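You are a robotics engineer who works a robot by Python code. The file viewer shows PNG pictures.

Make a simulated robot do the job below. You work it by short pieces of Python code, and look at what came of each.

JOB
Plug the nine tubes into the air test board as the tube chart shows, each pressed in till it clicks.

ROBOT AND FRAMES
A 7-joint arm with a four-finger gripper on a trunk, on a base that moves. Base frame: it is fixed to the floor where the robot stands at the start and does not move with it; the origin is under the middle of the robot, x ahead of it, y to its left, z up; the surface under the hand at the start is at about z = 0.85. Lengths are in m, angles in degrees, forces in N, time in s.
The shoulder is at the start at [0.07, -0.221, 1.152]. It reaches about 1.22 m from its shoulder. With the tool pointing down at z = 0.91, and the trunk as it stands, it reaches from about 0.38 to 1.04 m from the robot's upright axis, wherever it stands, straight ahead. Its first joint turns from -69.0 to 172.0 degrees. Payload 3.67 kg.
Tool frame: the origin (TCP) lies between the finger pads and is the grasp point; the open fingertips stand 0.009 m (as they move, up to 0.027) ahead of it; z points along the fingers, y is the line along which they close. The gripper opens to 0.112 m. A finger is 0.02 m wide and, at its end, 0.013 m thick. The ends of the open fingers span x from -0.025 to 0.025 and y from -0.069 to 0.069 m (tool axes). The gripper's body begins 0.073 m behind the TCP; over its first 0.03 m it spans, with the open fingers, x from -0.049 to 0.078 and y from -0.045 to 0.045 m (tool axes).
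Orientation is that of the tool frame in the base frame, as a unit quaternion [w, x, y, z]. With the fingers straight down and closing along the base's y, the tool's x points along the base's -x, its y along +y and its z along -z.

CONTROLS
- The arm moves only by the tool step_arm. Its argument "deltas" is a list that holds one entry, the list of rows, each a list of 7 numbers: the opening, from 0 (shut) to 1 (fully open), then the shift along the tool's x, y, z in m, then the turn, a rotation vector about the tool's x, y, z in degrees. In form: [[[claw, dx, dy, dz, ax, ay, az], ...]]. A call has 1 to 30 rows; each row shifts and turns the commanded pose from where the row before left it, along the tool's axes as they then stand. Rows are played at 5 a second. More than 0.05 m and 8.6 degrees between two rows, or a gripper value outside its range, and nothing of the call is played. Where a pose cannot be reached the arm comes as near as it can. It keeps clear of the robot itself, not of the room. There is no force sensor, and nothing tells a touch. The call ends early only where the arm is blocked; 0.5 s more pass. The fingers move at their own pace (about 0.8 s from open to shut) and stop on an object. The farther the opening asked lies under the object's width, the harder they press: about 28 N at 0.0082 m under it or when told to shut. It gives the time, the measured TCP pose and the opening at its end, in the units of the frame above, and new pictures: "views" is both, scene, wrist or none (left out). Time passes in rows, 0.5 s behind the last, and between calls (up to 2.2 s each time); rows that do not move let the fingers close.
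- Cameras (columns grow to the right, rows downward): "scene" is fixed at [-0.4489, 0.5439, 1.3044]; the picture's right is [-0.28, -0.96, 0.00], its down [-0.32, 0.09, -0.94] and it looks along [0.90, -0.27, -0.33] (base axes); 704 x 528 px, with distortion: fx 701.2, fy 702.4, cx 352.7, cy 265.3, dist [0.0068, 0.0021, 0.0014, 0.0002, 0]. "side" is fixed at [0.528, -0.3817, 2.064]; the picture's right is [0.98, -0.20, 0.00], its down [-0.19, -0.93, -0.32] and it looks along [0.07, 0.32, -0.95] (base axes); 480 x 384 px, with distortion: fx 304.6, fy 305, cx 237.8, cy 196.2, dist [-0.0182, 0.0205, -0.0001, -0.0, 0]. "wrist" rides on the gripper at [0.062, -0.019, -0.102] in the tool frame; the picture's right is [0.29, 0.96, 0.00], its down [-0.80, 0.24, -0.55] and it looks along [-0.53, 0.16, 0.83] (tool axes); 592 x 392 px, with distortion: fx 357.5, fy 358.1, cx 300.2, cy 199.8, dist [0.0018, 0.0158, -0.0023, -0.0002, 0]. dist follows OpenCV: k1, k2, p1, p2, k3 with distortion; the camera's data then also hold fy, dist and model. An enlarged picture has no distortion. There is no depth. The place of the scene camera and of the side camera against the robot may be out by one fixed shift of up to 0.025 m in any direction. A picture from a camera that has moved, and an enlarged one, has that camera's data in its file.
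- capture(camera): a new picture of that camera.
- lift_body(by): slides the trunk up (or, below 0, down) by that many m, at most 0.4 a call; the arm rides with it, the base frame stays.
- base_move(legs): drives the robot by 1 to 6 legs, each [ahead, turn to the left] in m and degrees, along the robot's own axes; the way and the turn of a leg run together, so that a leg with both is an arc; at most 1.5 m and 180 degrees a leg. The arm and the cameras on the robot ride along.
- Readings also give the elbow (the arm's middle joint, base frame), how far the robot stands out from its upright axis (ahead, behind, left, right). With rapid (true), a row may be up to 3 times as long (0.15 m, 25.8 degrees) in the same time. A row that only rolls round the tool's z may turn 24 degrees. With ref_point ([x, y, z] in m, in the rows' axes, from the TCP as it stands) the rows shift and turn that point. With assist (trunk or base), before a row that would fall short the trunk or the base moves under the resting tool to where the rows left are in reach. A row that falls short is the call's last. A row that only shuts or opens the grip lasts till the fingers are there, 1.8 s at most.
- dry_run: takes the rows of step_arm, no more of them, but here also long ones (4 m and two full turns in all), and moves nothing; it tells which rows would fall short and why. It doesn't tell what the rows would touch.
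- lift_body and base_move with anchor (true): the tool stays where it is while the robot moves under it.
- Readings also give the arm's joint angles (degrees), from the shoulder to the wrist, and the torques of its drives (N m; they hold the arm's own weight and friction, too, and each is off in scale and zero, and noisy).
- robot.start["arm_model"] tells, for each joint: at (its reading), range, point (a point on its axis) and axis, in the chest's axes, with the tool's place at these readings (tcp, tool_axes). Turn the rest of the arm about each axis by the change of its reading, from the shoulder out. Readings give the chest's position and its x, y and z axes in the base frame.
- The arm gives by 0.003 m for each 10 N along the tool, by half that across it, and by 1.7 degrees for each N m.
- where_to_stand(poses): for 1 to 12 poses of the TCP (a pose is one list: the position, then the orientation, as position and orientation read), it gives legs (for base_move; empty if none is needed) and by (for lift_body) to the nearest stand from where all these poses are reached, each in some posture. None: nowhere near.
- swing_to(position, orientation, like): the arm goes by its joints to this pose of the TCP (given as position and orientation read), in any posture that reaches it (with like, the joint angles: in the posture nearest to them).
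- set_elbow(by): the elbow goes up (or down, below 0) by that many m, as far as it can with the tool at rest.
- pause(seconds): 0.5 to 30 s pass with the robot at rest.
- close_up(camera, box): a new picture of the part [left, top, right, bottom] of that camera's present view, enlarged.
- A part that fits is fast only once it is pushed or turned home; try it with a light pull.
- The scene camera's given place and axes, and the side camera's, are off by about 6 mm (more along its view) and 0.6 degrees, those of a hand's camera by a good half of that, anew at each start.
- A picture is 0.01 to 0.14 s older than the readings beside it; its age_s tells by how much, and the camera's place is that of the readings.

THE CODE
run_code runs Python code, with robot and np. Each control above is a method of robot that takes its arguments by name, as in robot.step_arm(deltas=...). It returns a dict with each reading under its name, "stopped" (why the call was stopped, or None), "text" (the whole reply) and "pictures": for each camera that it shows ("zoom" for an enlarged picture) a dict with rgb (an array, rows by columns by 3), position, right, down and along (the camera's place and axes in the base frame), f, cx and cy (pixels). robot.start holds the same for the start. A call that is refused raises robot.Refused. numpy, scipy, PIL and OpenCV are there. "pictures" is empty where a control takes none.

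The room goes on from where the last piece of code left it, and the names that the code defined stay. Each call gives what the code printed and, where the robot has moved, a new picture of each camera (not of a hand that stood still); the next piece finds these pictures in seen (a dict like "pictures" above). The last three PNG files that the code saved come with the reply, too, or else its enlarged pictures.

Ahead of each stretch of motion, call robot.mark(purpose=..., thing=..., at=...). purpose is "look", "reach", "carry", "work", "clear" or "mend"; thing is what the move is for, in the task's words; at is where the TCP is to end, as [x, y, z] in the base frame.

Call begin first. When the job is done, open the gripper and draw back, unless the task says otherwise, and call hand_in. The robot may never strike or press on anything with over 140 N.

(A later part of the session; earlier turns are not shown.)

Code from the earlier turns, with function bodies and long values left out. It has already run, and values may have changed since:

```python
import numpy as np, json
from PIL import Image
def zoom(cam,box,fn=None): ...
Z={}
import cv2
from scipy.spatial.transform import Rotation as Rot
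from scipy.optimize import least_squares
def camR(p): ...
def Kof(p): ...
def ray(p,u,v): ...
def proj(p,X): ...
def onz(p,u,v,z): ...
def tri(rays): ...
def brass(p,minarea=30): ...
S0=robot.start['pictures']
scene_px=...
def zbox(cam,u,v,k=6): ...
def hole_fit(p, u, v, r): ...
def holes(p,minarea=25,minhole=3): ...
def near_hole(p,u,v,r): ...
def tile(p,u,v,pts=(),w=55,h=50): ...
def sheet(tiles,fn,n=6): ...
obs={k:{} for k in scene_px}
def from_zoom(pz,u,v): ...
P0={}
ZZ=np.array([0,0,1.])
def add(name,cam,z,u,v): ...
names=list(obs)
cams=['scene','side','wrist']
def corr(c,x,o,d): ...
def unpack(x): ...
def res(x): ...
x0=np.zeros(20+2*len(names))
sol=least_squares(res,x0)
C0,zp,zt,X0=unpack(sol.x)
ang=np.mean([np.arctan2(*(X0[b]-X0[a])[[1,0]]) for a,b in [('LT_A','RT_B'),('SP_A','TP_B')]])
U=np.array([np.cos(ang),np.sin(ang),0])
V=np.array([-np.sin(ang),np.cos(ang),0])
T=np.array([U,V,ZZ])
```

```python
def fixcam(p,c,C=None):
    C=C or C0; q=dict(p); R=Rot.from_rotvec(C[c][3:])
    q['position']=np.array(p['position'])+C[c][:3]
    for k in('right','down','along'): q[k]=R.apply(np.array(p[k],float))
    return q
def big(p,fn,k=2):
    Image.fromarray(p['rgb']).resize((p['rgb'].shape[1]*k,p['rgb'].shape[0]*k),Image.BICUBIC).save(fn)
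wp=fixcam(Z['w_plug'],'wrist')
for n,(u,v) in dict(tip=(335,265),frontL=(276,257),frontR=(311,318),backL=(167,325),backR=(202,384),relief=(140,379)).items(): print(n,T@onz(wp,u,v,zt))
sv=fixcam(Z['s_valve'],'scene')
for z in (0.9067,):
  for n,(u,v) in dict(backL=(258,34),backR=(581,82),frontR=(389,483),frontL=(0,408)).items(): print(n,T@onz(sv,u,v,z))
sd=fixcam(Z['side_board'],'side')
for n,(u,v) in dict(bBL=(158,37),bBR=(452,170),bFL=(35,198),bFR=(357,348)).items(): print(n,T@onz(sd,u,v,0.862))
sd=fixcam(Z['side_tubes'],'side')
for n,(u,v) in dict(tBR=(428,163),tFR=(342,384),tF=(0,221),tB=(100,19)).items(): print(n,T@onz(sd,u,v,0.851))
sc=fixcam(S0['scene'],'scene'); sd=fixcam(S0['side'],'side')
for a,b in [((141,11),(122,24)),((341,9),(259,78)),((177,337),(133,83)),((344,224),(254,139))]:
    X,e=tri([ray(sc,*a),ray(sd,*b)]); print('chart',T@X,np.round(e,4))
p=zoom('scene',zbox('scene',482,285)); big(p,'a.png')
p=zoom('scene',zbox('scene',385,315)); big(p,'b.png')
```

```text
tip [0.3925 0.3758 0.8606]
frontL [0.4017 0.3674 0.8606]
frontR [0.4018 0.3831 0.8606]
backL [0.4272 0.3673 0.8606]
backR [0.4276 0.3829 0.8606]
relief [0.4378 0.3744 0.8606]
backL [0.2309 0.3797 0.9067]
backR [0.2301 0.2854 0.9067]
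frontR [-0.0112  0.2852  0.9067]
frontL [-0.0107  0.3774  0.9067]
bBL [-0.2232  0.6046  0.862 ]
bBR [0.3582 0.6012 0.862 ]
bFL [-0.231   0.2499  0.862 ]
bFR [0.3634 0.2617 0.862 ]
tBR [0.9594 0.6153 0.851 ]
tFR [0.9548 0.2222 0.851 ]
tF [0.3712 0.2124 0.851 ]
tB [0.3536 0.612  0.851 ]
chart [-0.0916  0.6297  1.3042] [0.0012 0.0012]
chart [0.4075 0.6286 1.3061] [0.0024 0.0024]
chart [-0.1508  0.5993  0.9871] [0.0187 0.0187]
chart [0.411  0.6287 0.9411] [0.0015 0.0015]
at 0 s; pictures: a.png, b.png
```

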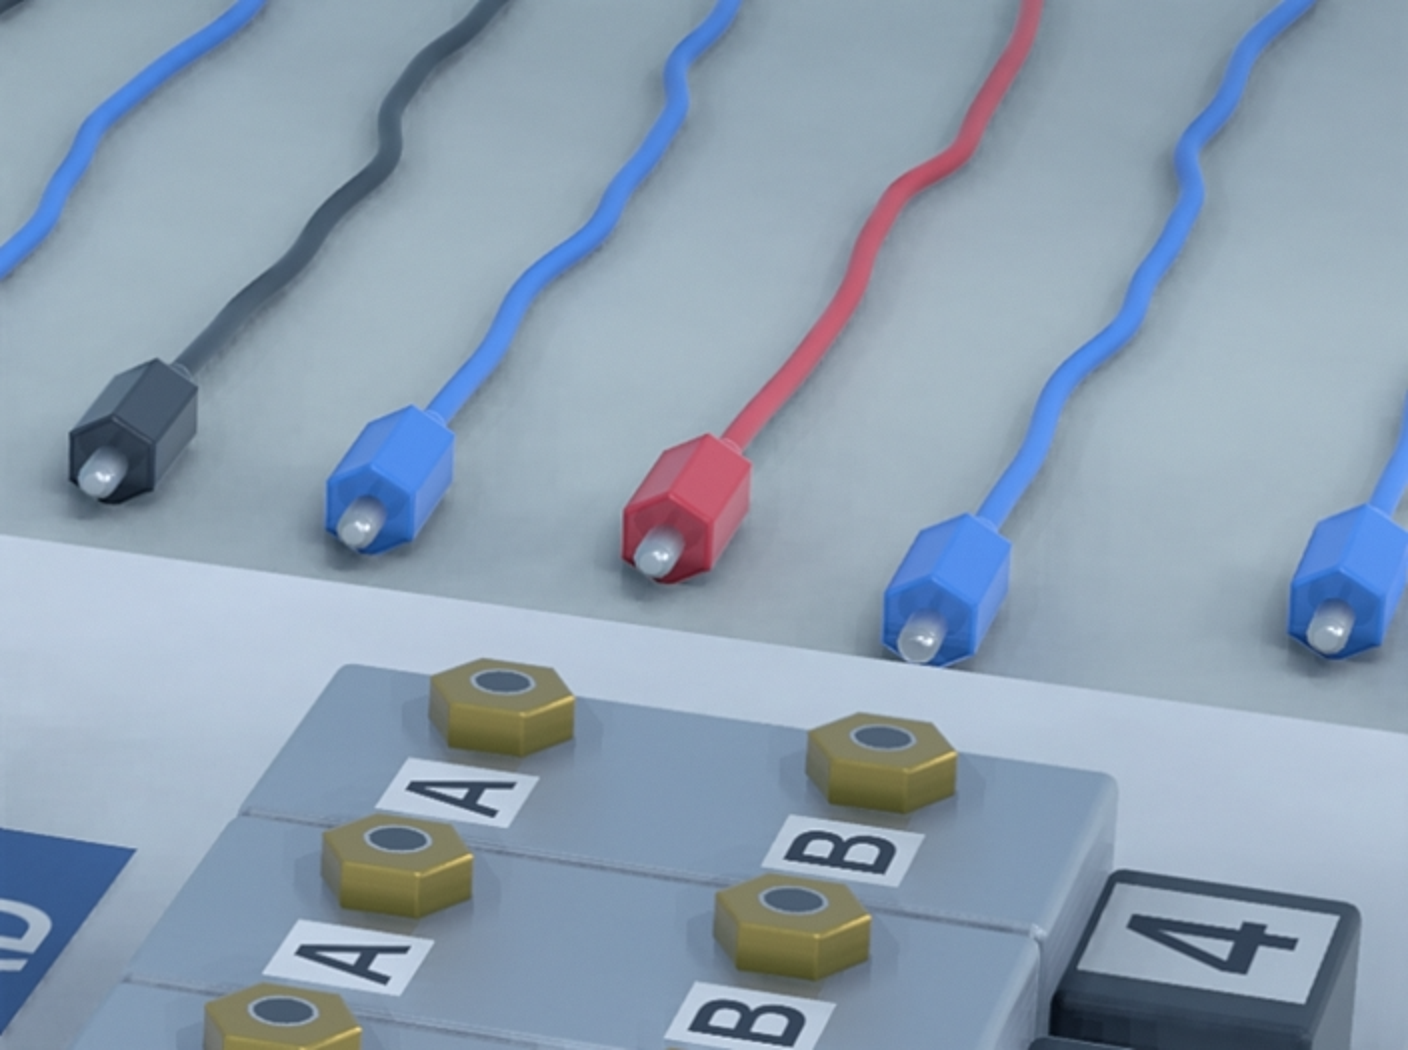

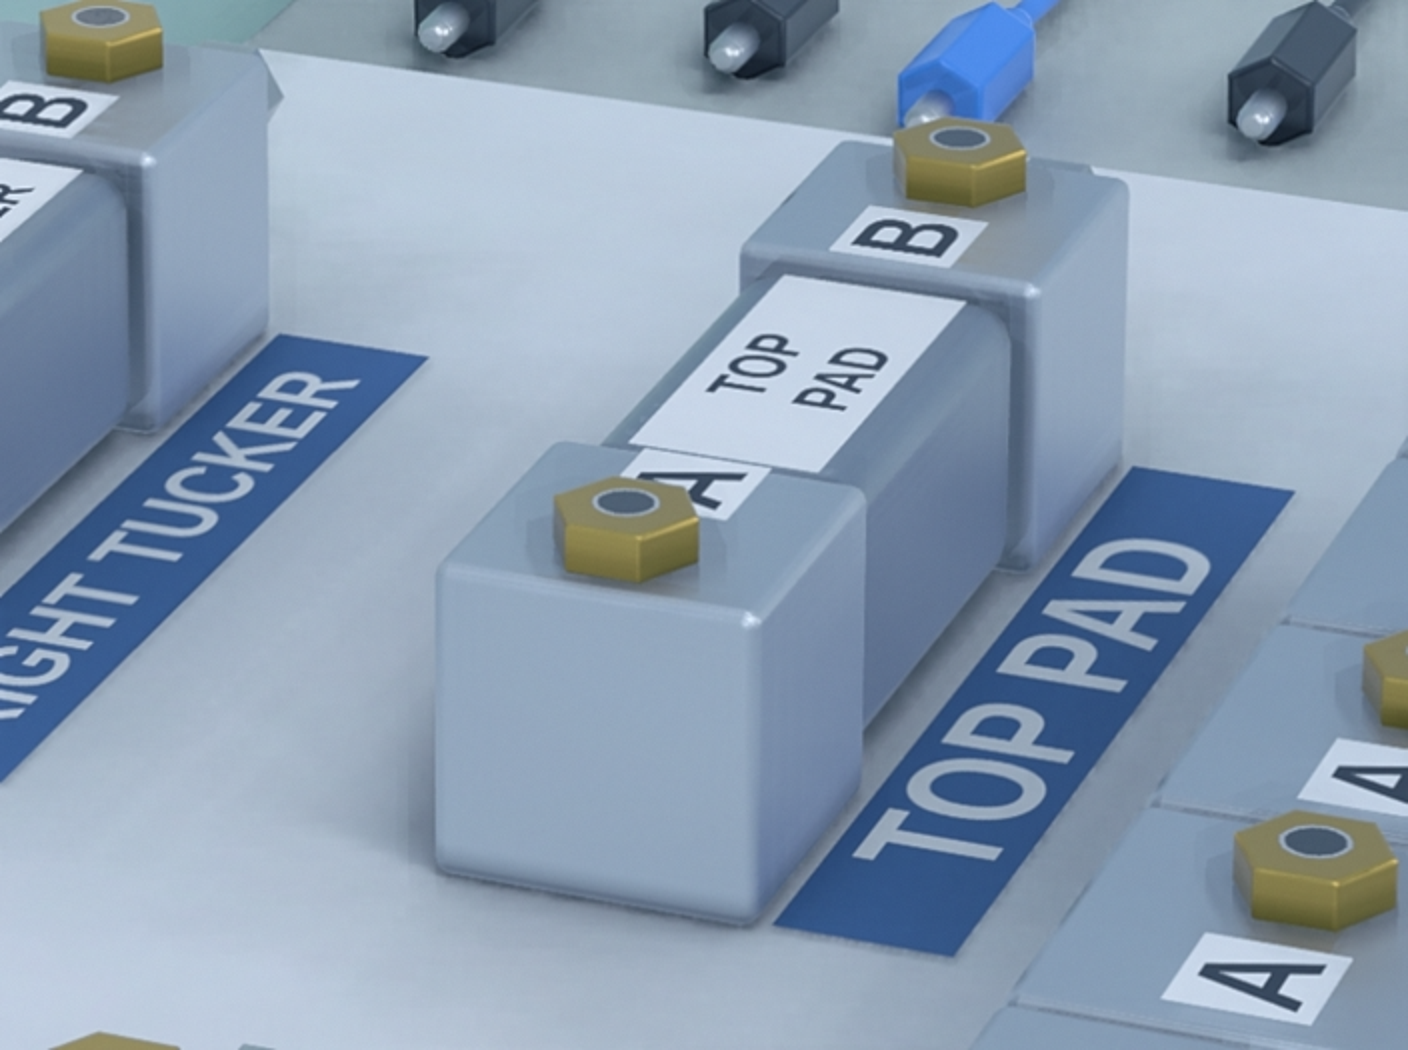

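```python
AM=robot.start['arm_model']
AX=np.array(AM['axis']);AX/=np.linalg.norm(AX,axis=1)[:,None];PT=np.array(AM['point']);Q0=np.array(AM['at']);QR=np.array(AM['range'])
def fk(q,pts=False):
    R=np.eye(3);t=np.zeros(3);out=[];ax=[]
    for i in range(7):
        out.append(R@PT[i]+t);ax.append(R@AX[i])
        Ri=Rot.from_rotvec(AX[i]*np.radians(q[i]-Q0[i])).as_matrix()
        t=t+R@(PT[i]-Ri@PT[i]);R=R@Ri
    p=R@np.array(AM['tcp'])+t;Rt=R@np.array(AM['tool_axes']).T
    return (p,Rt,np.array(out),np.array(ax)) if pts else (p,Rt)
def quat(R): return list(np.roll(Rot.from_matrix(R).as_quat(),1))
def Rq(q): return Rot.from_quat(np.roll(np.array(q,float),-1)).as_matrix()
def W(u,v,z): return u*U+v*V+z*ZZ
def R_pick(a,th):
    a=np.array([a[0],a[1],0.]);a/=np.linalg.norm(a);t=np.radians(th)
    z=a*np.cos(t)-ZZ*np.sin(t);x=a*np.sin(t)+ZZ*np.cos(t);return np.array([x,np.cross(z,x),z]).T
def R_ins(h,th):
    t=np.radians(th);z=-np.cos(t)*ZZ-np.sin(t)*h;x=-np.sin(t)*ZZ+np.cos(t)*h;return np.array([x,np.cross(z,x),z]).T
poses={'n1':(W(.44,.25,.888),R_pick(-U,22)),'n4':(W(.44,.375,.888),R_pick(-U,22)),'n9':(W(.44,.58,.888),R_pick(-U,22)),
'VP':(W(.015,.32,.945),R_ins(-V,22)),'V4B':(W(.22,.285,.945),R_ins(-V,22)),
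'f1':(W(.40,.37,.888),R_pick(U,30)),'f2':(W(.62,.33,.888),R_pick(U,30)),'f3':(W(.6,.5,.888),R_pick(U,30)),
'AIR':(W(-.144,.30,.935),R_ins(-V,30)),'LT_A':(W(-.144,.55,.935),R_ins(-V,30)),'RT_B':(W(.249,.55,.935),R_ins(-V,30))}
print(robot.where_to_stand(poses=[list(p)+quat(R) for p,R in poses.values()])['text'])
print(np.linalg.norm(PT[3]-PT[1]),np.linalg.norm(PT[5]-PT[3]))
def ik(p,R,q0,base=(0,0,0),cz=1.151,wq=0.0,qref=None,iters=60):
    Rb=Rot.from_euler('z',base[2],degrees=True).as_matrix(); pc=Rb.T@(p-np.array([base[0],base[1],cz])); Rc=Rb.T@R
    q=np.array(q0,float); mid=QR.mean(1); half=(QR[:,1]-QR[:,0])/2
    for it in range(iters):
        pp,RR,o,ax=fk(q,True); e=np.r_[pc-pp,Rot.from_matrix(Rc@RR.T).as_rotvec()*.3]
        J=np.vstack([np.cross(ax,pp-o).T,ax.T*.3]); Ji=J.T@np.linalg.inv(J@J.T+1e-4*np.eye(6))
        s=(q-mid)/half; g=-0.3*s**5 if it<iters-8 else 0*s
        dq=Ji@e+(np.eye(7)-Ji@J)@g; dq*=min(1,.3/np.abs(dq).max()) if np.abs(dq).max()>0 else 1
        q=np.clip(q+np.degrees(dq),QR[:,0],QR[:,1])
    pp,RR,o,ax=fk(q,True); err=np.linalg.norm(pc-pp)+.3*np.linalg.norm(Rot.from_matrix(Rc@RR.T).as_rotvec())
    return q,err,Rb@o[3]+np.array([base[0],base[1],cz])
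for base,cz in [((0,0,0),1.151),((0,0,50),1.151),((0,0,50),1.35),((0,0,25),1.35)]:
    print(base,cz)
    for k,(p,R) in poses.items():
        q,e,el=ik(p,R,Q0,base,cz); print('  ',k,np.round(q),round(e,4),np.round(T@el,2))
```

```text
legs: [[0.0, 30.0]]
by: -0.4
0.5212720882610156 0.4813733374419485
(0, 0, 0) 1.151
   n1 [114.  36.  36. 112.  -2. -66.  51.] 0.0 [ 0.69 -0.1   1.3 ]
   n4 [108.  26.  44. 100.   2. -68.  55.] 0.0 [0.68 0.   1.27]
   n9 [ 96.   9.  57.  70.  -0. -78.  65.] 0.0 [0.63 0.15 1.18]
   VP [170. -23.  76. 141.  52.   9. -26.] 0.0593 [0.12 0.11 1.61]
   V4B [152.  -4.  49. 144.  48.  20. -58.] 0.1039 [0.36 0.08 1.6 ]
   f1 [ 122.  -12.   48.  126. -102.  -92.  -10.] 0.0 [0.45 0.25 1.4 ]
   f2 [ 126.    2.   29.  124. -119.  -77.  -19.] 0.0 [0.54 0.15 1.43]
   f3 [ 118.   -5.   39.  103. -111.  -80.  -33.] 0.0 [0.52 0.21 1.37]
   AIR [170. -23.  96. 134.   2.   2.  46.] 0.2896 [0.11 0.1  1.61]
   LT_A [ 107.  -23.   84.  107. -112.  -73.   96.] 0.1703 [0.39 0.33 1.28]
   RT_B [151. -23.  41. 119.   1.   5.  -7.] 0.0007 [0.25 0.2  1.55]
(0, 0, 50) 1.151
   n1 [131.  31. -52. 129.  39. -80. -21.] 0.0 [0.53 0.4  1.41]
   n4 [135.  31. -40. 121.  42. -80.  -4.] 0.0 [0.52 0.38 1.44]
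   n9 [129.  78.  23. 101. -10. -65.  67.] 0.0 [0.73 0.17 1.2 ]
   VP [131.  13.  65. 144.  77.  64. -38.] 0.2178 [0.32 0.46 1.48]
   V4B [170.  -2.   3. 144.  -4.  19.   6.] 0.4531 [0.21 0.19 1.66]
   f1 [131.   8.   7. 144. -98. -73.  18.] 0.0709 [0.3  0.48 1.46]
   f2 [ 133.   17.  -29.  144. -134.  -60.   19.] 0.0228 [0.4  0.44 1.47]
   f3 [ 133.   10.  -18.  129. -110.  -53.   -1.] 0.0 [0.34 0.46 1.47]
   AIR [152. -20.  71. 143. -95. -48. 159.] 0.0 [0.02 0.3  1.57]
   LT_A [169. -23.  35. 127. -13.   1.  61.] 0.1783 [0.   0.19 1.61]
   RT_B [153.   2.  -2. 144.  -3.  22.  -1.] 0.0072 [0.25 0.33 1.6 ]
(0, 0, 50) 1.35
   n1 [121.  60. -29. 115.  27. -59.  -6.] 0.0 [0.69 0.28 1.45]
   n4 [125.  72. -10. 108.   8. -56.  24.] 0.0 [0.72 0.2  1.41]
   n9 [ 98.  65.  29.  89.   7. -63.  40.] 0.0 [0.69 0.29 1.35]
   VP [ 99.   3.  44. 144.  43.  80. -25.] 0.0836 [0.24 0.58 1.41]
   V4B [111.  18.   6. 144.   5.  74. -21.] 0.3 [0.39 0.53 1.5 ]
   f1 [ 103.    5.    6.  133. -106.  -73.   31.] 0.0 [0.28 0.58 1.43]
   f2 [ 103.   16.  -19.  131. -133.  -62.   36.] 0.0 [0.39 0.55 1.42]
   f3 [ 108.   12.  -13.  116. -114.  -55.   13.] 0.0 [0.35 0.55 1.47]
   AIR [ 89. -14.  56. 136.  51.  95. -25.] 0.0 [0.08 0.57 1.32]
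   LT_A [ 98.   2.  55. 119.  51.  72. -51.] 0.0 [0.22 0.58 1.41]
   RT_B [122.  14.   5. 137.   7.  44. -20.] 0.0 [0.36 0.51 1.59]
(0, 0, 25) 1.35
   n1 [102.  60.  22. 110.  -8. -55.  37.] 0.0 [0.75 0.01 1.37]
   n4 [ 97.  49.  30. 100.   0. -58.  39.] 0.0 [0.73 0.11 1.36]
   n9 [ 90.  33.  40.  76.   7. -68.  46.] 0.0 [0.66 0.25 1.32]
   VP [ 90.  -4.  57. 141.  44.  83. -52.] 0.0 [0.4  0.45 1.33]
   V4B [108.  15.  30. 144.  22.  64. -50.] 0.1441 [0.55 0.35 1.47]
   f1 [ 103.   -5.   23.  124. -107.  -86.   14.] 0.0 [0.4  0.45 1.43]
   f2 [ 107.    4.    1.  123. -125.  -70.   13.] 0.0 [0.49 0.4  1.47]
   f3 [ 107.    2.   11.  105. -113.  -69.   -7.] 0.0 [0.47 0.41 1.47]
   AIR [ 73. -20.  62. 130.  40. 102. -52.] 0.0 [0.25 0.46 1.2 ]
   LT_A [ 82. -13.  69. 109.  45.  81. -75.] 0.0 [0.32 0.47 1.26]
   RT_B [113.  10.  33. 125.  31.  41. -58.] 0.0 [0.51 0.37 1.53]
at 0 s; pictures: scene, wrist, side
```

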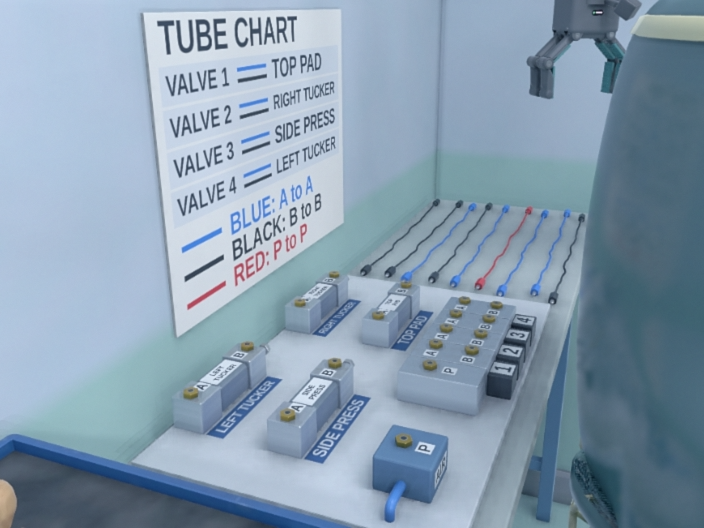

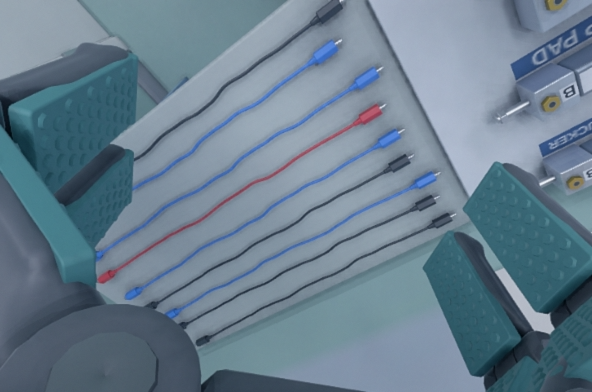

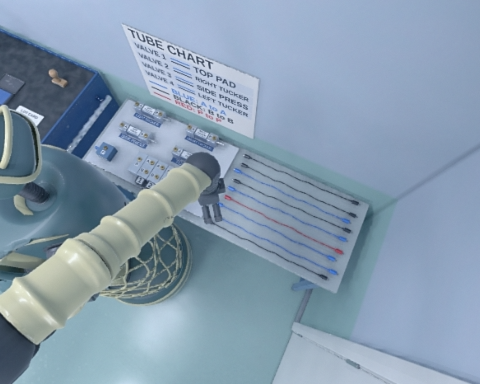

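```python
import time,itertools
def rodr(k,a):
    K=np.array([[0,-k[2],k[1]],[k[2],0,-k[0]],[-k[1],k[0],0]]);return np.eye(3)+np.sin(a)*K+(1-np.cos(a))*K@K
TCP0=np.array(AM['tcp']);TA0=np.array(AM['tool_axes']).T
def fk(q,pts=False):
    R=np.eye(3);t=np.zeros(3);out=[];ax=[]
    for i in range(7):
        out.append(R@PT[i]+t);ax.append(R@AX[i]);Ri=rodr(AX[i],np.radians(q[i]-Q0[i]))
        t=t+R@(PT[i]-Ri@PT[i]);R=R@Ri
    p=R@TCP0+t;Rt=R@TA0
    return (p,Rt,np.array(out),np.array(ax)) if pts else (p,Rt)
t0=time.time(); out=[]
qs=np.array([100,30,20,100,0,30,0.])
for ub,vb,hd,cz in itertools.product([-0.05,0.08,0.2],[-.15,-.25,-.33],[30,51,70],[1.151,1.33]):
    b=W(ub,vb,0); base=(b[0],b[1],hd); m=[]
    for k in ['n1','n9','V4B','VP','f1','f2','AIR','LT_A','RT_B']:
        p,R=poses[k]; q,e,el=ik(p,R,Q0 if k[0]=='n' else np.array([120,20,20,110,-100,-60,0.]),base,cz,iters=30)
        m.append(min(np.minimum(q-QR[:,0],QR[:,1]-q)) if e<.003 else -100*e)
    out.append((min(m),ub,vb,hd,cz,np.round(m)))
out.sort(key=lambda a:-a[0])
for o in out[:15]: print(o)
print(time.time()-t0)
```

```text
(np.float64(15.889513259669798), 0.08, -0.33, 51, 1.33, array([46., 31., 16., 29., 26., 35., 21., 17., 48.]))
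(np.float64(11.544573291189721), 0.08, -0.33, 51, 1.151, array([35., 35., 12., 26., 28., 33., 22., 19., 45.]))
(np.float64(11.34155738901319), -0.05, -0.25, 30, 1.151, array([45., 19., 11., 19., 24., 32., 18., 14., 41.]))
(np.float64(10.943250846068423), -0.05, -0.33, 51, 1.151, array([28., 18., 11., 18., 33., 38., 22., 29., 44.]))
(np.float64(10.822141261790932), 0.2, -0.33, 70, 1.33, array([33., 49., 11., 29., 32., 32., 26., 25., 41.]))
(np.float64(9.25045712322676), 0.2, -0.25, 51, 1.33, array([30., 54., 11., 24., 21., 30.,  9.,  9., 40.]))
(np.float64(8.774161993398065), 0.2, -0.33, 51, 1.151, array([27., 47., 16., 26., 22., 31., 12.,  9., 40.]))
(np.float64(7.807947523611205), -0.05, -0.33, 70, 1.33, array([39., 16.,  8., 13., 38., 42., 18., 48., 40.]))
(np.float64(7.148656553151568), 0.08, -0.33, 70, 1.33, array([37., 36.,  7., 19., 37., 35., 29., 35., 39.]))
(np.float64(6.733362554507295), 0.2, -0.25, 51, 1.151, array([18., 55.,  7., 26., 23., 20., 10., 11., 36.]))
(np.float64(6.59675073559378), 0.2, -0.33, 51, 1.33, array([39., 44., 20., 24., 21., 31., 10.,  7., 38.]))
(np.float64(6.481637895838361), 0.08, -0.25, 51, 1.33, array([38., 42.,  6., 20., 27., 32., 20., 19., 37.]))
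(np.float64(6.1966127365124635), 0.2, -0.33, 70, 1.151, array([21., 51.,  6., 25., 31., 22., 27., 27., 36.]))
(np.float64(5.83905151309807), -0.05, -0.25, 51, 1.33, array([50., 26.,  6., 13., 32., 38., 19., 30., 38.]))
(np.float64(3.8958154331703554), -0.05, -0.15, 30, 1.33, array([47., 30.,  4., 12., 22., 30., 15., 15., 35.]))
18.556841373443604
at 0 s; pictures: none, as the robot has not moved
```

```python
out=[]
for ub,vb,hd,cz in itertools.product([-0.02,0.05,0.12],[-.33,-.39],[48,56,64],[1.22,1.33]):
    b=W(ub,vb,0); base=(b[0],b[1],hd); m=[];qq=[]
    for k in ['n1','n9','V4B','VP','f1','f2','AIR','LT_A','RT_B']:
        p,R=poses[k]; q,e,el=ik(p,R,Q0 if k[0]=='n' else np.array([120,20,20,110,-100,-60,0.]),base,cz,iters=30)
        m.append(min(np.minimum(q-QR[:,0],QR[:,1]-q)) if e<.003 else -100*e);qq.append(np.round(q))
    out.append((round(min(m),1),ub,vb,hd,cz,np.round(m),qq))
out.sort(key=lambda a:-a[0])
for o in out[:10]: print(o[:6])
print(np.array(out[0][6]))
def legs_end(legs):
    x=y=h=0
    for d,t in legs:
        t=np.radians(t); c=d if abs(t)<1e-9 else d*np.sin(t/2)/(t/2)
        x+=c*np.cos(h+t/2);y+=c*np.sin(h+t/2);h+=t
    return T@np.array([x,y,0]),np.degrees(h)
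print(legs_end([[-0.08,62],[-0.31,-8]]))
```

```text
(np.float64(18.3), 0.12, -0.39, 56, 1.22, array([41., 32., 18., 34., 27., 37., 22., 18., 48.]))
(np.float64(17.8), 0.12, -0.39, 64, 1.33, array([46., 30., 18., 32., 32., 43., 29., 24., 51.]))
(np.float64(16.9), 0.05, -0.33, 48, 1.33, array([50., 18., 17., 29., 26., 35., 21., 17., 47.]))
(np.float64(16.9), 0.05, -0.39, 56, 1.22, array([47., 21., 17., 29., 31., 40., 29., 24., 51.]))
(np.float64(14.5), 0.12, -0.33, 56, 1.33, array([42., 38., 14., 30., 27., 37., 21., 19., 46.]))
(np.float64(14.2), 0.12, -0.39, 64, 1.22, array([27., 35., 14., 29., 32., 37., 29., 26., 48.]))
(np.float64(13.2), 0.05, -0.33, 48, 1.22, array([42., 30., 13., 26., 27., 36., 22., 18., 47.]))
(np.float64(13.0), 0.05, -0.33, 56, 1.33, array([47., 29., 13., 25., 30., 40., 28., 24., 45.]))
(np.float64(12.9), 0.05, -0.39, 64, 1.22, array([29., 26., 13., 24., 35., 39., 31., 31., 47.]))
(np.float64(12.8), -0.02, -0.33, 48, 1.22, array([49., 18., 13., 22., 30., 39., 27., 24., 47.]))
[[ 120.   69.   21.  103.    5.  -53.   53.]
 [  89.   36.   39.   38.   22.  -83.   61.]
 [ 123.   36.   41.  126. -110.  -52.   96.]
 [ 119.   13.   48.  110.  -98.  -51.  102.]
 [ 117.    4.   13.   97.  -79.  -76.  -20.]
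 [ 121.   14.   -4.  104.  -91.  -62.  -19.]
 [ 111.   -1.   58.  101. -106.  -63.  112.]
 [ 103.   -5.   53.   64.  -91.  -53.   78.]
 [ 118.   25.   33.   91.  -96.  -35.   75.]]
(array([ 0.008 , -0.3791,  0.    ]), np.float64(54.0))
at 0 s; pictures: none, as the robot has not moved
```

```python
p=zoom('side',[0,30,240,222]); big(p,'a.png')
p=zoom('side',[0,190,240,382]); big(p,'b.png')
sc=fixcam(S0['scene'],'scene'); sd=fixcam(S0['side'],'side')
X,e=tri([ray(sc,12,437),ray(sd,100,72)]);print(T@X,e)
print(T@onz(sc,370,527,X[2]))
im=S0['side']['rgb'].copy()
for ub,vb in [(0,0),(0.06,-0.35)]:
    pts=proj(sd,np.array([W(ub+.3*np.cos(a),vb+.3*np.sin(a),0.05) for a in np.linspace(0,6.3,40)]))
    cv2.polylines(im,[pts.astype(np.int32)],True,(255,0,0))
Image.fromarray(im).resize((960,768)).save('c.png')
```

```text
[-0.3424  0.6148  0.9664] [np.float64(0.0009693048945471826), np.float64(0.0009693048945470352)]
[-0.3323  0.291   0.9664]
at 0 s; pictures: a.png, b.png, c.png
```

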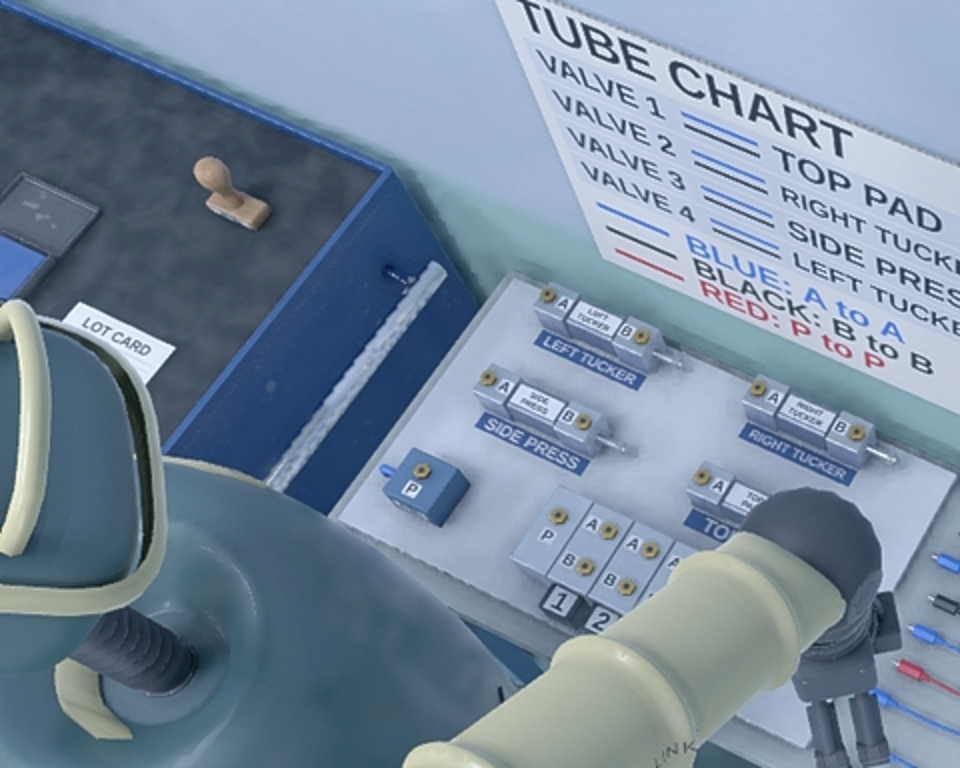

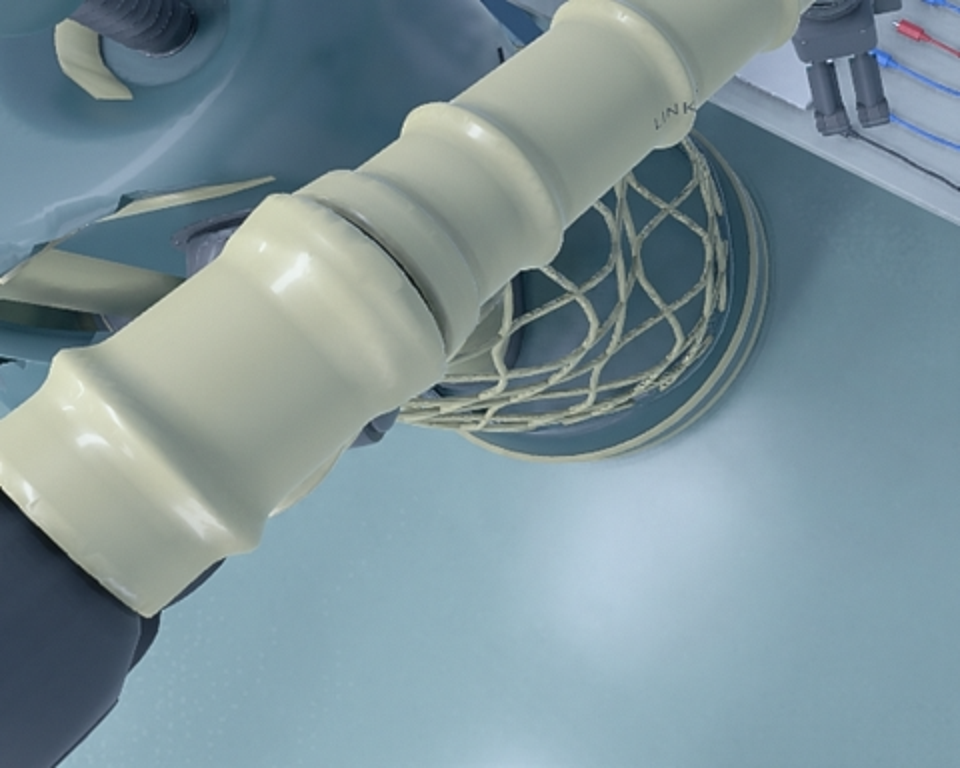

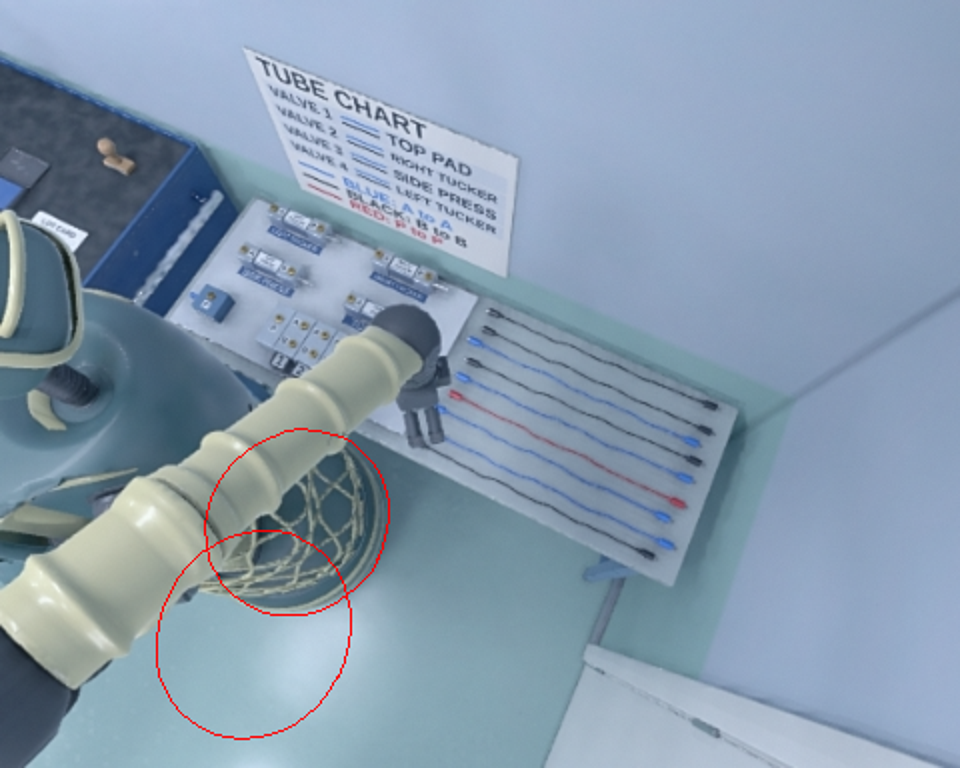

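```python
legs=[[-0.05,69],[-0.315,-16]]
print(legs_end(legs))
robot.mark(purpose='reach',thing='red tube',at=[0.22,0.12,1.33])
r=robot.lift_body(by=0.14); print(r['stopped'],r['position'])
r=robot.base_move(legs=legs); print(r['text'])
```

```text
(array([ 0.0377, -0.3547,  0.    ]), np.float64(53.0))
None [0.4952, -0.0744, 1.325]
time_s: 7.7
position: [0.1625, 0.0518, 1.3251]
orientation: [0.0, -0.451, 0.893, 0.0]
gripper_width: 0.1118
joint angles: [169.7, 18.2, 33.2, 126.4, -25.0, -57.2, 45.9]
joint torques: [22.25, -2.4, 6.05, -13.52, -0.03, 0.02, 0.03]
elbow: [0.2182, -0.3683, 1.7765]
trunk travel left (down, up): [-0.74, 0.1]
robot x, y, heading: [-0.1884, -0.303, 53.8]
stands out: [0.562, 0.28, 0.3, 0.453]
chest position: [-0.189, -0.3041, 1.2916]
chest axes: [[0.5928, 0.8053, 0.0006], [-0.8053, 0.5928, 0.0003], [-0.0001, -0.0007, 1.0]]
at 8 s; pictures: scene, wrist, side
```

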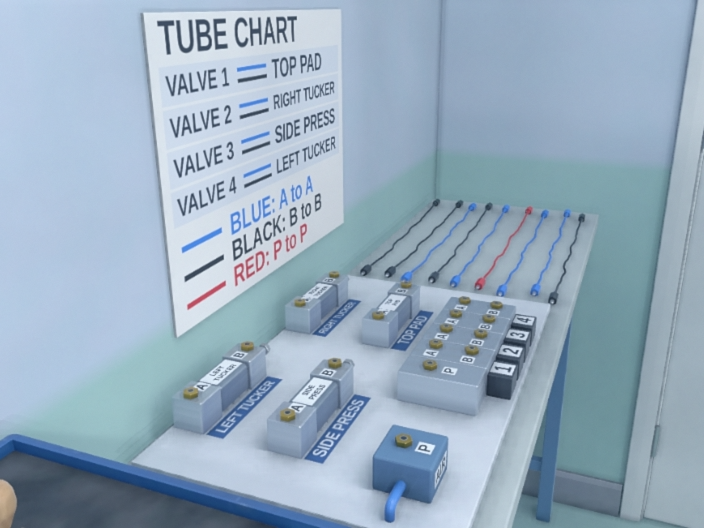

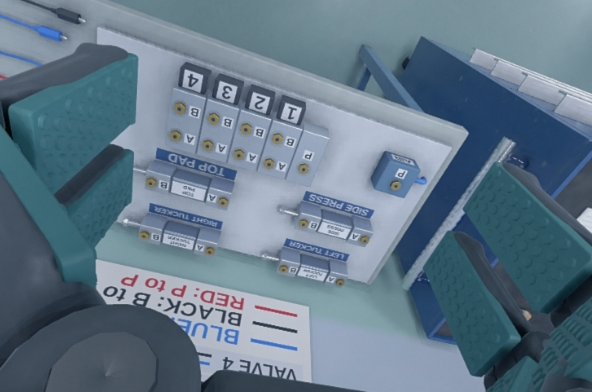

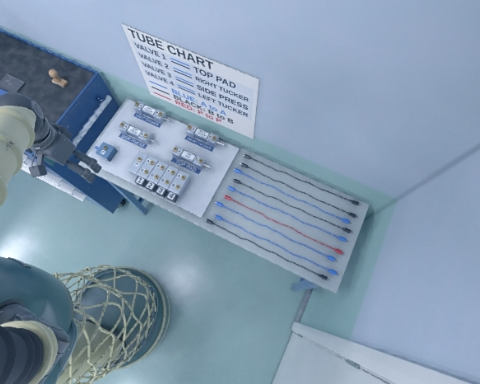

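```python
PORTS=list(scene_px)
def normray(p,u,v):
    o,d=ray(p,u,v); c=camR(p).T@d; return c/c[2]
VIEWS=[]   # dict(cam,pos,R,obs{name:dir in camera frame})
def view_of(p,cam): return dict(cam=cam,pos=np.array(p['position'],float),R=camR(p),obs={})
for cam in cams:
    vw=view_of(S0[cam],cam)
    for n in obs:
        if cam in obs[n]: c=vw['R'].T@obs[n][cam][1]; vw['obs'][n]=c/c[2]
    VIEWS.append(vw)
def measure_ports(cam,p,Xs,names_,fix,rad=45,fn=None):
    out={};tiles=[]
    for k in names_:
        pf=fix(p); c=(Xs[k]-pf['position'])@camR(pf)
        if c[2]<0.03: continue
        u,v=proj(pf,Xs[k]); H,Wd=p['rgb'].shape[:2]
        if not(8<u<Wd-8 and 8<v<H-8): continue
        kk=min(6,max(1.5,c[2]*22)) if cam=='wrist' else 6
        z=zoom(cam,zbox(cam,u,v,kk)); uu,vv=proj(fix(z),Xs[k]); b=near_hole(z,uu,vv,rad)
        if b and not b['edge']: out[k]=normray(z,*b['hole'][:2])
        tiles.append(tile(z,uu,vv,[b['hole']] if b else []))
    if fn and tiles: sheet(tiles,fn)
    return out
o=measure_ports('side',seen['side'],X0,PORTS,lambda p:fixcam(p,'side'),fn='a.png',rad=20); VIEWS[1]['obs'].update(o); print(len(o))
vw=view_of(seen['wrist'],'wrist'); vw['obs']=measure_ports('wrist',seen['wrist'],X0,PORTS,lambda p:p,fn='b.png',rad=55); VIEWS.append(vw); print(len(vw['obs']))
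def bundle(verbose=True):
    nm=list(X0); wv=[v for v in VIEWS if v['cam']=='wrist']; nw=len(wv)
    def un(x):
        C={'scene':x[0:6],'side':x[6:12],'wrist':x[12:18]}; zp,zt=x[18:20]; N=x[20:20+6*nw].reshape(-1,6); y=x[20+6*nw:].reshape(-1,2)
        return C,zp,zt,N,{n:np.array([*y[i],zp if n in PORTS else zt]) for i,n in enumerate(nm)}
    def rs(x):
        C,zp,zt,N,X=un(x); r=[]; j=0
        for v in VIEWS:
            c=C[v['cam']]
            if v['cam']=='wrist':
                R=Rot.from_rotvec(N[j,3:]).as_matrix()@v['R']@Rot.from_rotvec(c[3:]).as_matrix(); o=v['pos']+v['R']@c[:3]+N[j,:3]; j+=1
            else: R=Rot.from_rotvec(c[3:]).as_matrix()@v['R']; o=v['pos']+c[:3]
            ks=list(v['obs']); q=(np.array([X[k] for k in ks])-o)@R; d=np.array([v['obs'][k] for k in ks])
            s=np.array([0.00015 if k in PORTS else 0.001 for k in ks])
            r+=list(((q[:,:2]-d[:,:2]*q[:,2:])/s[:,None]).ravel())
        for c,sp,sr in [('scene',.015,.01),('side',.015,.01),('wrist',.002,.005)]: r+=list(C[c][:3]/sp)+list(C[c][3:]/sr)
        r+=list((C['scene'][:3]-C['side'][:3])/0.008)+list((N[:,:3]/0.0005).ravel())+list((N[:,3:]/0.0015).ravel())
        return np.array(r)
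    x=np.r_[np.zeros(18),.912,.86,np.zeros(6*nw),np.array([X0[n][:2] for n in nm]).ravel()]
    sol=least_squares(rs,x,loss='soft_l1',x_scale=0.001); C,zp,zt,N,X=un(sol.x)
    sd=np.sqrt(np.diag(np.linalg.inv(sol.jac.T@sol.jac)))
    if verbose:
        print('cost',round(sol.cost,1),len(sol.fun),'zp,zt',round(zp,4),round(zt,4),sd[18:20],'xy sd',sd[20+6*nw:22+6*nw])
        for c in C: print(c,C[c][:3],np.degrees(C[c][3:]))
        print('view noise mm',np.round(N[:,:3]*1e3,1).tolist(),np.round(np.degrees(N[:,3:]),2).tolist())
    return C,zp,zt,X
C0,zp,zt,X0=bundle()
def fix(p,cam):
    if cam!='wrist': return fixcam(p,cam)
    q=dict(p);R=camR(p);q['position']=np.array(p['position'])+R@C0['wrist'][:3];R=R@Rot.from_rotvec(C0['wrist'][3:]).as_matrix()
    q['right'],q['down'],q['along']=R.T;return q
ang=np.mean([np.arctan2(*(X0[b]-X0[a])[[1,0]]) for a,b in [('LT_A','RT_B'),('SP_A','TP_B')]]);print(np.degrees(ang))
U=np.array([np.cos(ang),np.sin(ang),0]);V=np.array([-np.sin(ang),np.cos(ang),0]);T=np.array([U,V,ZZ])
for n in X0: print(n,T@X0[n])
```

```text
18
18
cost 18.8 223 zp,zt 0.914 0.8627 [0.0032 0.0034] xy sd [0.0028 0.0032]
scene [-0.0105  0.0078  0.0067] [0.604  0.6371 0.4916]
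side [-0.0124  0.0078  0.002 ] [ 0.2591 -0.1512 -0.0164]
wrist [-0.0022  0.0014  0.0011] [-0.108   0.3899 -0.0393]
view noise mm [[0.0, -0.1, 0.1], [-0.0, 0.1, -0.1]] [[0.0, -0.0, 0.02], [0.01, 0.01, -0.0]]
-38.29563518209629
RT_B [0.2505 0.5763 0.914 ]
TP_B [0.2506 0.4561 0.914 ]
V4A [0.2236 0.358  0.914 ]
RT_A [0.1282 0.5763 0.914 ]
V4B [0.2236 0.3118 0.914 ]
V3A [0.1735 0.3579 0.914 ]
TP_A [0.1283 0.456  0.914 ]
V3B [0.1735 0.3117 0.914 ]
V2A [0.1233 0.3578 0.914 ]
V2B [0.1234 0.3118 0.914 ]
LT_B [-0.02    0.5764  0.914 ]
V1A [0.0732 0.3579 0.914 ]
V1B [0.0732 0.3117 0.914 ]
SP_B [-0.02    0.4561  0.914 ]
VP [0.0171 0.3488 0.914 ]
LT_A [-0.1424  0.5763  0.914 ]
SP_A [-0.1424  0.4561  0.914 ]
AIR [-0.1414  0.3287  0.914 ]
tip9 [0.3876 0.5819 0.8627]
tip8 [0.3948 0.5389 0.8627]
tip6 [0.3971 0.4577 0.8627]
tip5 [0.3929 0.4184 0.8627]
tip4 [0.397  0.3756 0.8627]
tip3 [0.3798 0.3353 0.8627]
tip2 [0.4041 0.2834 0.8627]
tip1 [0.3794 0.2514 0.8627]
tip7 [0.38   0.5021 0.8627]
far9 [0.9028 0.5934 0.8627]
far8 [0.9102 0.5379 0.8627]
far7 [0.895  0.502  0.8627]
far6 [0.912  0.4666 0.8627]
far5 [0.9086 0.426  0.8627]
far4 [0.9119 0.3731 0.8627]
far3 [0.8946 0.334  0.8627]
far2 [0.919  0.2884 0.8627]
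far1 [0.8932 0.2535 0.8627]
at 8 s; pictures: a.png, b.png
```

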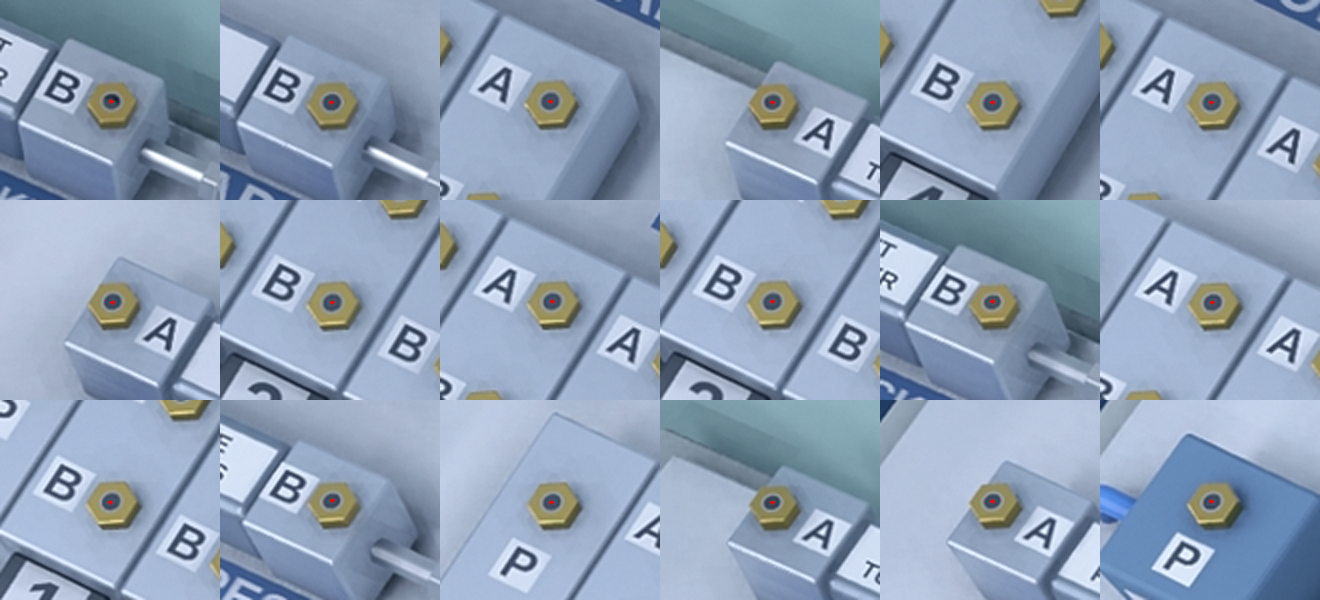

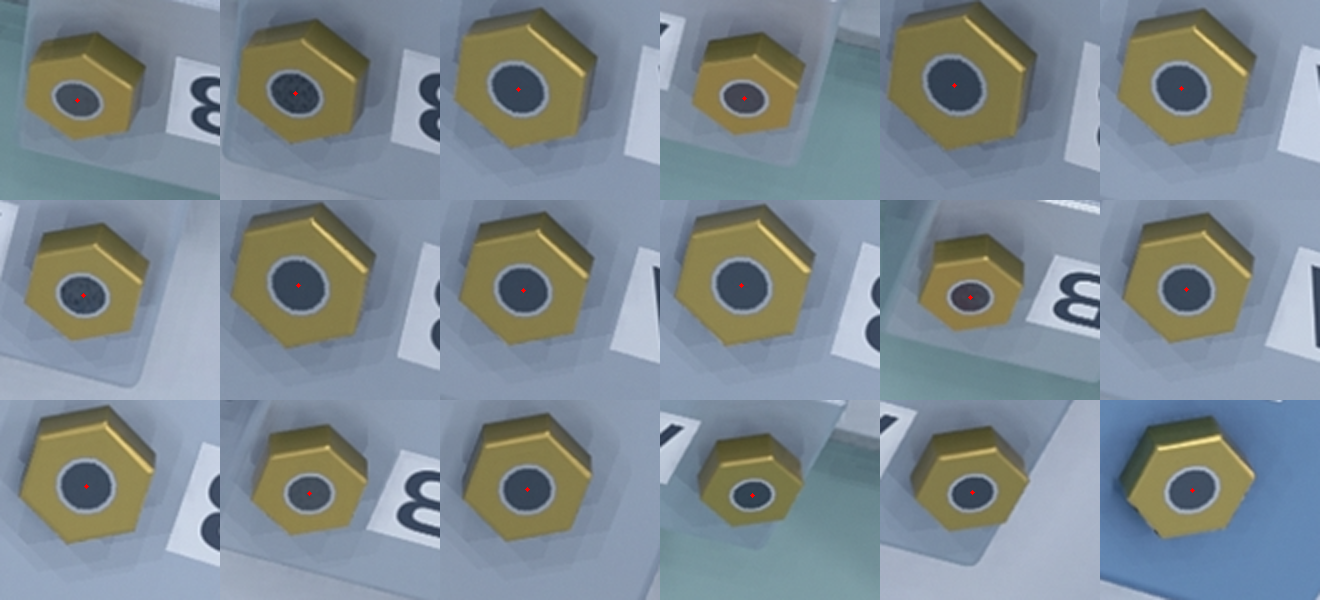

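```python
from scipy.spatial.transform import Slerp
from scipy.interpolate import PchipInterpolator
WMAX=0.112
ST=dict(p=np.array(r['position']),R=Rq(r['orientation']),w=WMAX,last=r); LOG=[]
def rdg(r): return np.array(r['position']),Rq(r['orientation'])
def rot_err(Ra,Rb): return np.degrees(Rot.from_matrix(Ra@Rb.T).as_rotvec())
def plan(wps,vmax=0.04,amax=7.5,w=None,wspan=(0,1),ramp=2.5,start=None):
    """wps: [(p,R),...] passed through smoothly. returns list of (p,R,width)"""
    p0,R0,w0=start or (ST['p'],ST['R'],ST['w'])
    P=[p0]+[np.array(a[0],float) for a in wps]; Rs=[R0]
    for a in wps: Rs.append(Rs[-1] if a[1] is None else a[1])
    P=np.array(P); seg=[max(np.linalg.norm(P[i+1]-P[i])/vmax,np.linalg.norm(rot_err(Rs[i+1],Rs[i]))/amax,1e-3) for i in range(len(P)-1)]
    s=np.r_[0,np.cumsum(seg)]; PT_=(T@P.T).T
    f=PchipInterpolator(s,PT_) if len(P)>2 else (lambda x:PT_[0]+np.outer(x/s[-1],PT_[1]-PT_[0]))
    sl=Slerp(s,Rot.from_matrix(Rs))
    x=np.linspace(0,s[-1],600); pp=f(x)@T; rr=sl(x)
    ds=np.maximum(np.linalg.norm(np.diff(pp,axis=0),axis=1)/vmax,np.degrees((rr[1:]*rr[:-1].inv()).magnitude())/amax)+1e-9
    L=np.r_[0,np.cumsum(ds)]
    n=1
    while True:
        k=np.arange(n)+.5; vel=np.minimum(1,np.minimum(k,n-k)/ramp+.08)
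        if vel.sum()>=L[-1]: break
        n+=1
    c=np.cumsum(vel)/vel.sum(); xs=np.clip(np.interp(c*L[-1],L,x),0,s[-1]); xs[-1]=s[-1]
    pp=f(xs)@T; RR=sl(xs).as_matrix(); w1=w0 if w is None else w
    ww=w0+(w1-w0)*np.clip(((np.arange(n)+1)/n-wspan[0])/max(wspan[1]-wspan[0],1e-6),0,1)
    return list(zip(pp,RR,ww))
def rows_of(path,start=None):
    p,R=start or (ST['p'],ST['R']); rows=[]
    for q,Rn,w in path:
        rows.append([float(np.clip(w/WMAX,0,1))]+[float(a) for a in R.T@(q-p)]+[float(a) for a in np.degrees(Rot.from_matrix(R.T@Rn).as_rotvec())]); p,R=q,Rn
    return rows
def dry(path):
    k=int(np.ceil(len(path)/30)); pth=path[k-1::k]
    if pth[-1] is not path[-1]: pth=pth[:29]+[path[-1]]
    return robot.dry_run(deltas=[rows_of(pth)])['text']
def run(path,quiet=False):
    for i in range(0,len(path),30):
        pt=path[i:i+30]; r=robot.step_arm(deltas=[rows_of(pt)],views='none')
        ST.update(p=pt[-1][0].copy(),R=pt[-1][1].copy(),w=pt[-1][2],last=r); p,R=rdg(r)
        LOG.append((ST['p'].copy(),ST['R'].copy(),p,R,r['joint angles'],r['joint torques']))
        if not quiet or r['stopped']: print('n',len(pt),'t',r['time_s'],'tcp',T@p,'d_mm',np.round(T@(p-ST['p'])*1e3,1),'d_deg',np.round(T@rot_err(R,ST['R']),2),'w',r['gripper_width'],'q',r['joint angles'],r['stopped'] or '')
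        if r['stopped']: print(r['text']); raise RuntimeError('stopped')
    return r
def hold(w,n=1): return [(ST['p'].copy(),ST['R'].copy(),w)]*n
def Ftool(th,aC1,c=0.0015,tipz=0.027):
    t=np.radians(th); ad=np.array([np.sin(t),0,np.cos(t)]); nd=np.array([np.cos(t),0,-np.sin(t)])
    return np.array([-0.025,0,tipz])-aC1*ad+(0.007-c)*nd
F4=X0['tip4']+0.009*U
Rg=R_pick(-U,22); pg=F4-Rg@Ftool(22,-0.015); print(T@pg,Ftool(22,-0.015))
via=pg+W(0.02,0,0.13)
path=plan([(W(0.36,0.30,1.14),Slerp([0,1],Rot.from_matrix([ST['R'],Rg]))(0.75).as_matrix()),(via,Rg)],w=0.032)
print(len(path)); print(dry(path))
```

```text
[0.4366 0.3756 0.8905] [-0.0143  0.      0.0388]
18
every row is in reach
at 8 s; pictures: scene, wrist, side
```

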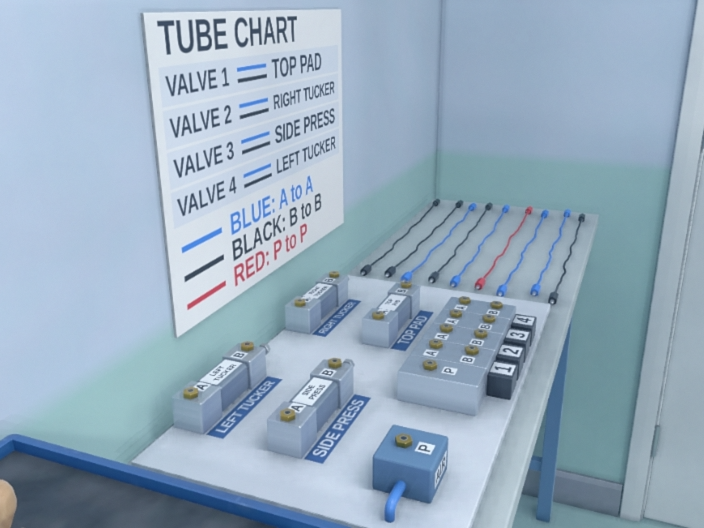

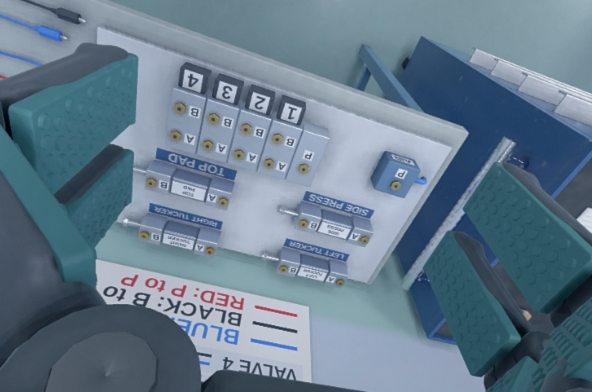

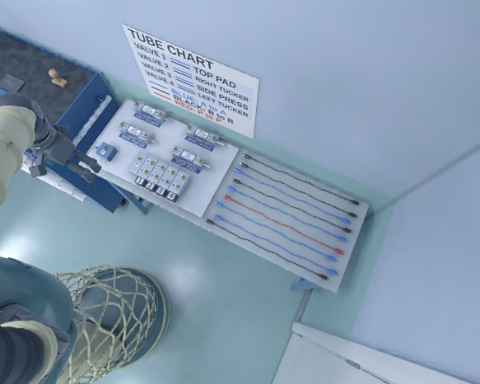

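```python
via=W(0.40,0.36,1.03)
path=plan([(W(0.30,0.28,1.16),Slerp([0,1],Rot.from_matrix([ST['R'],Rg]))(0.65).as_matrix()),(via,Rg)],w=0.030)
print(dry(path))
robot.mark(purpose='reach',thing='red tube, near plug',at=list(pg))
r=run(path)
def cap(cam): return robot.capture(camera=cam)['pictures'][cam]
pw=cap('wrist')
vw=view_of(pw,'wrist'); vw['obs']=measure_ports('wrist',pw,X0,PORTS,lambda p:fix(p,'wrist'),fn='b.png',rad=55); print(list(vw['obs']))
```

```text
every row is in reach
n 17 t 11.6 tcp [0.4031 0.3622 1.0299] d_mm [ 3.1  2.2 -0.1] d_deg [0.28 0.02 0.1 ] w 0.0297 q [120.8, 60.4, 23.4, 91.8, 10.0, -62.4, 57.0] 
['RT_A', 'TP_A', 'LT_B', 'V1A']
at 12 s; pictures: scene, wrist, side, b.png
```

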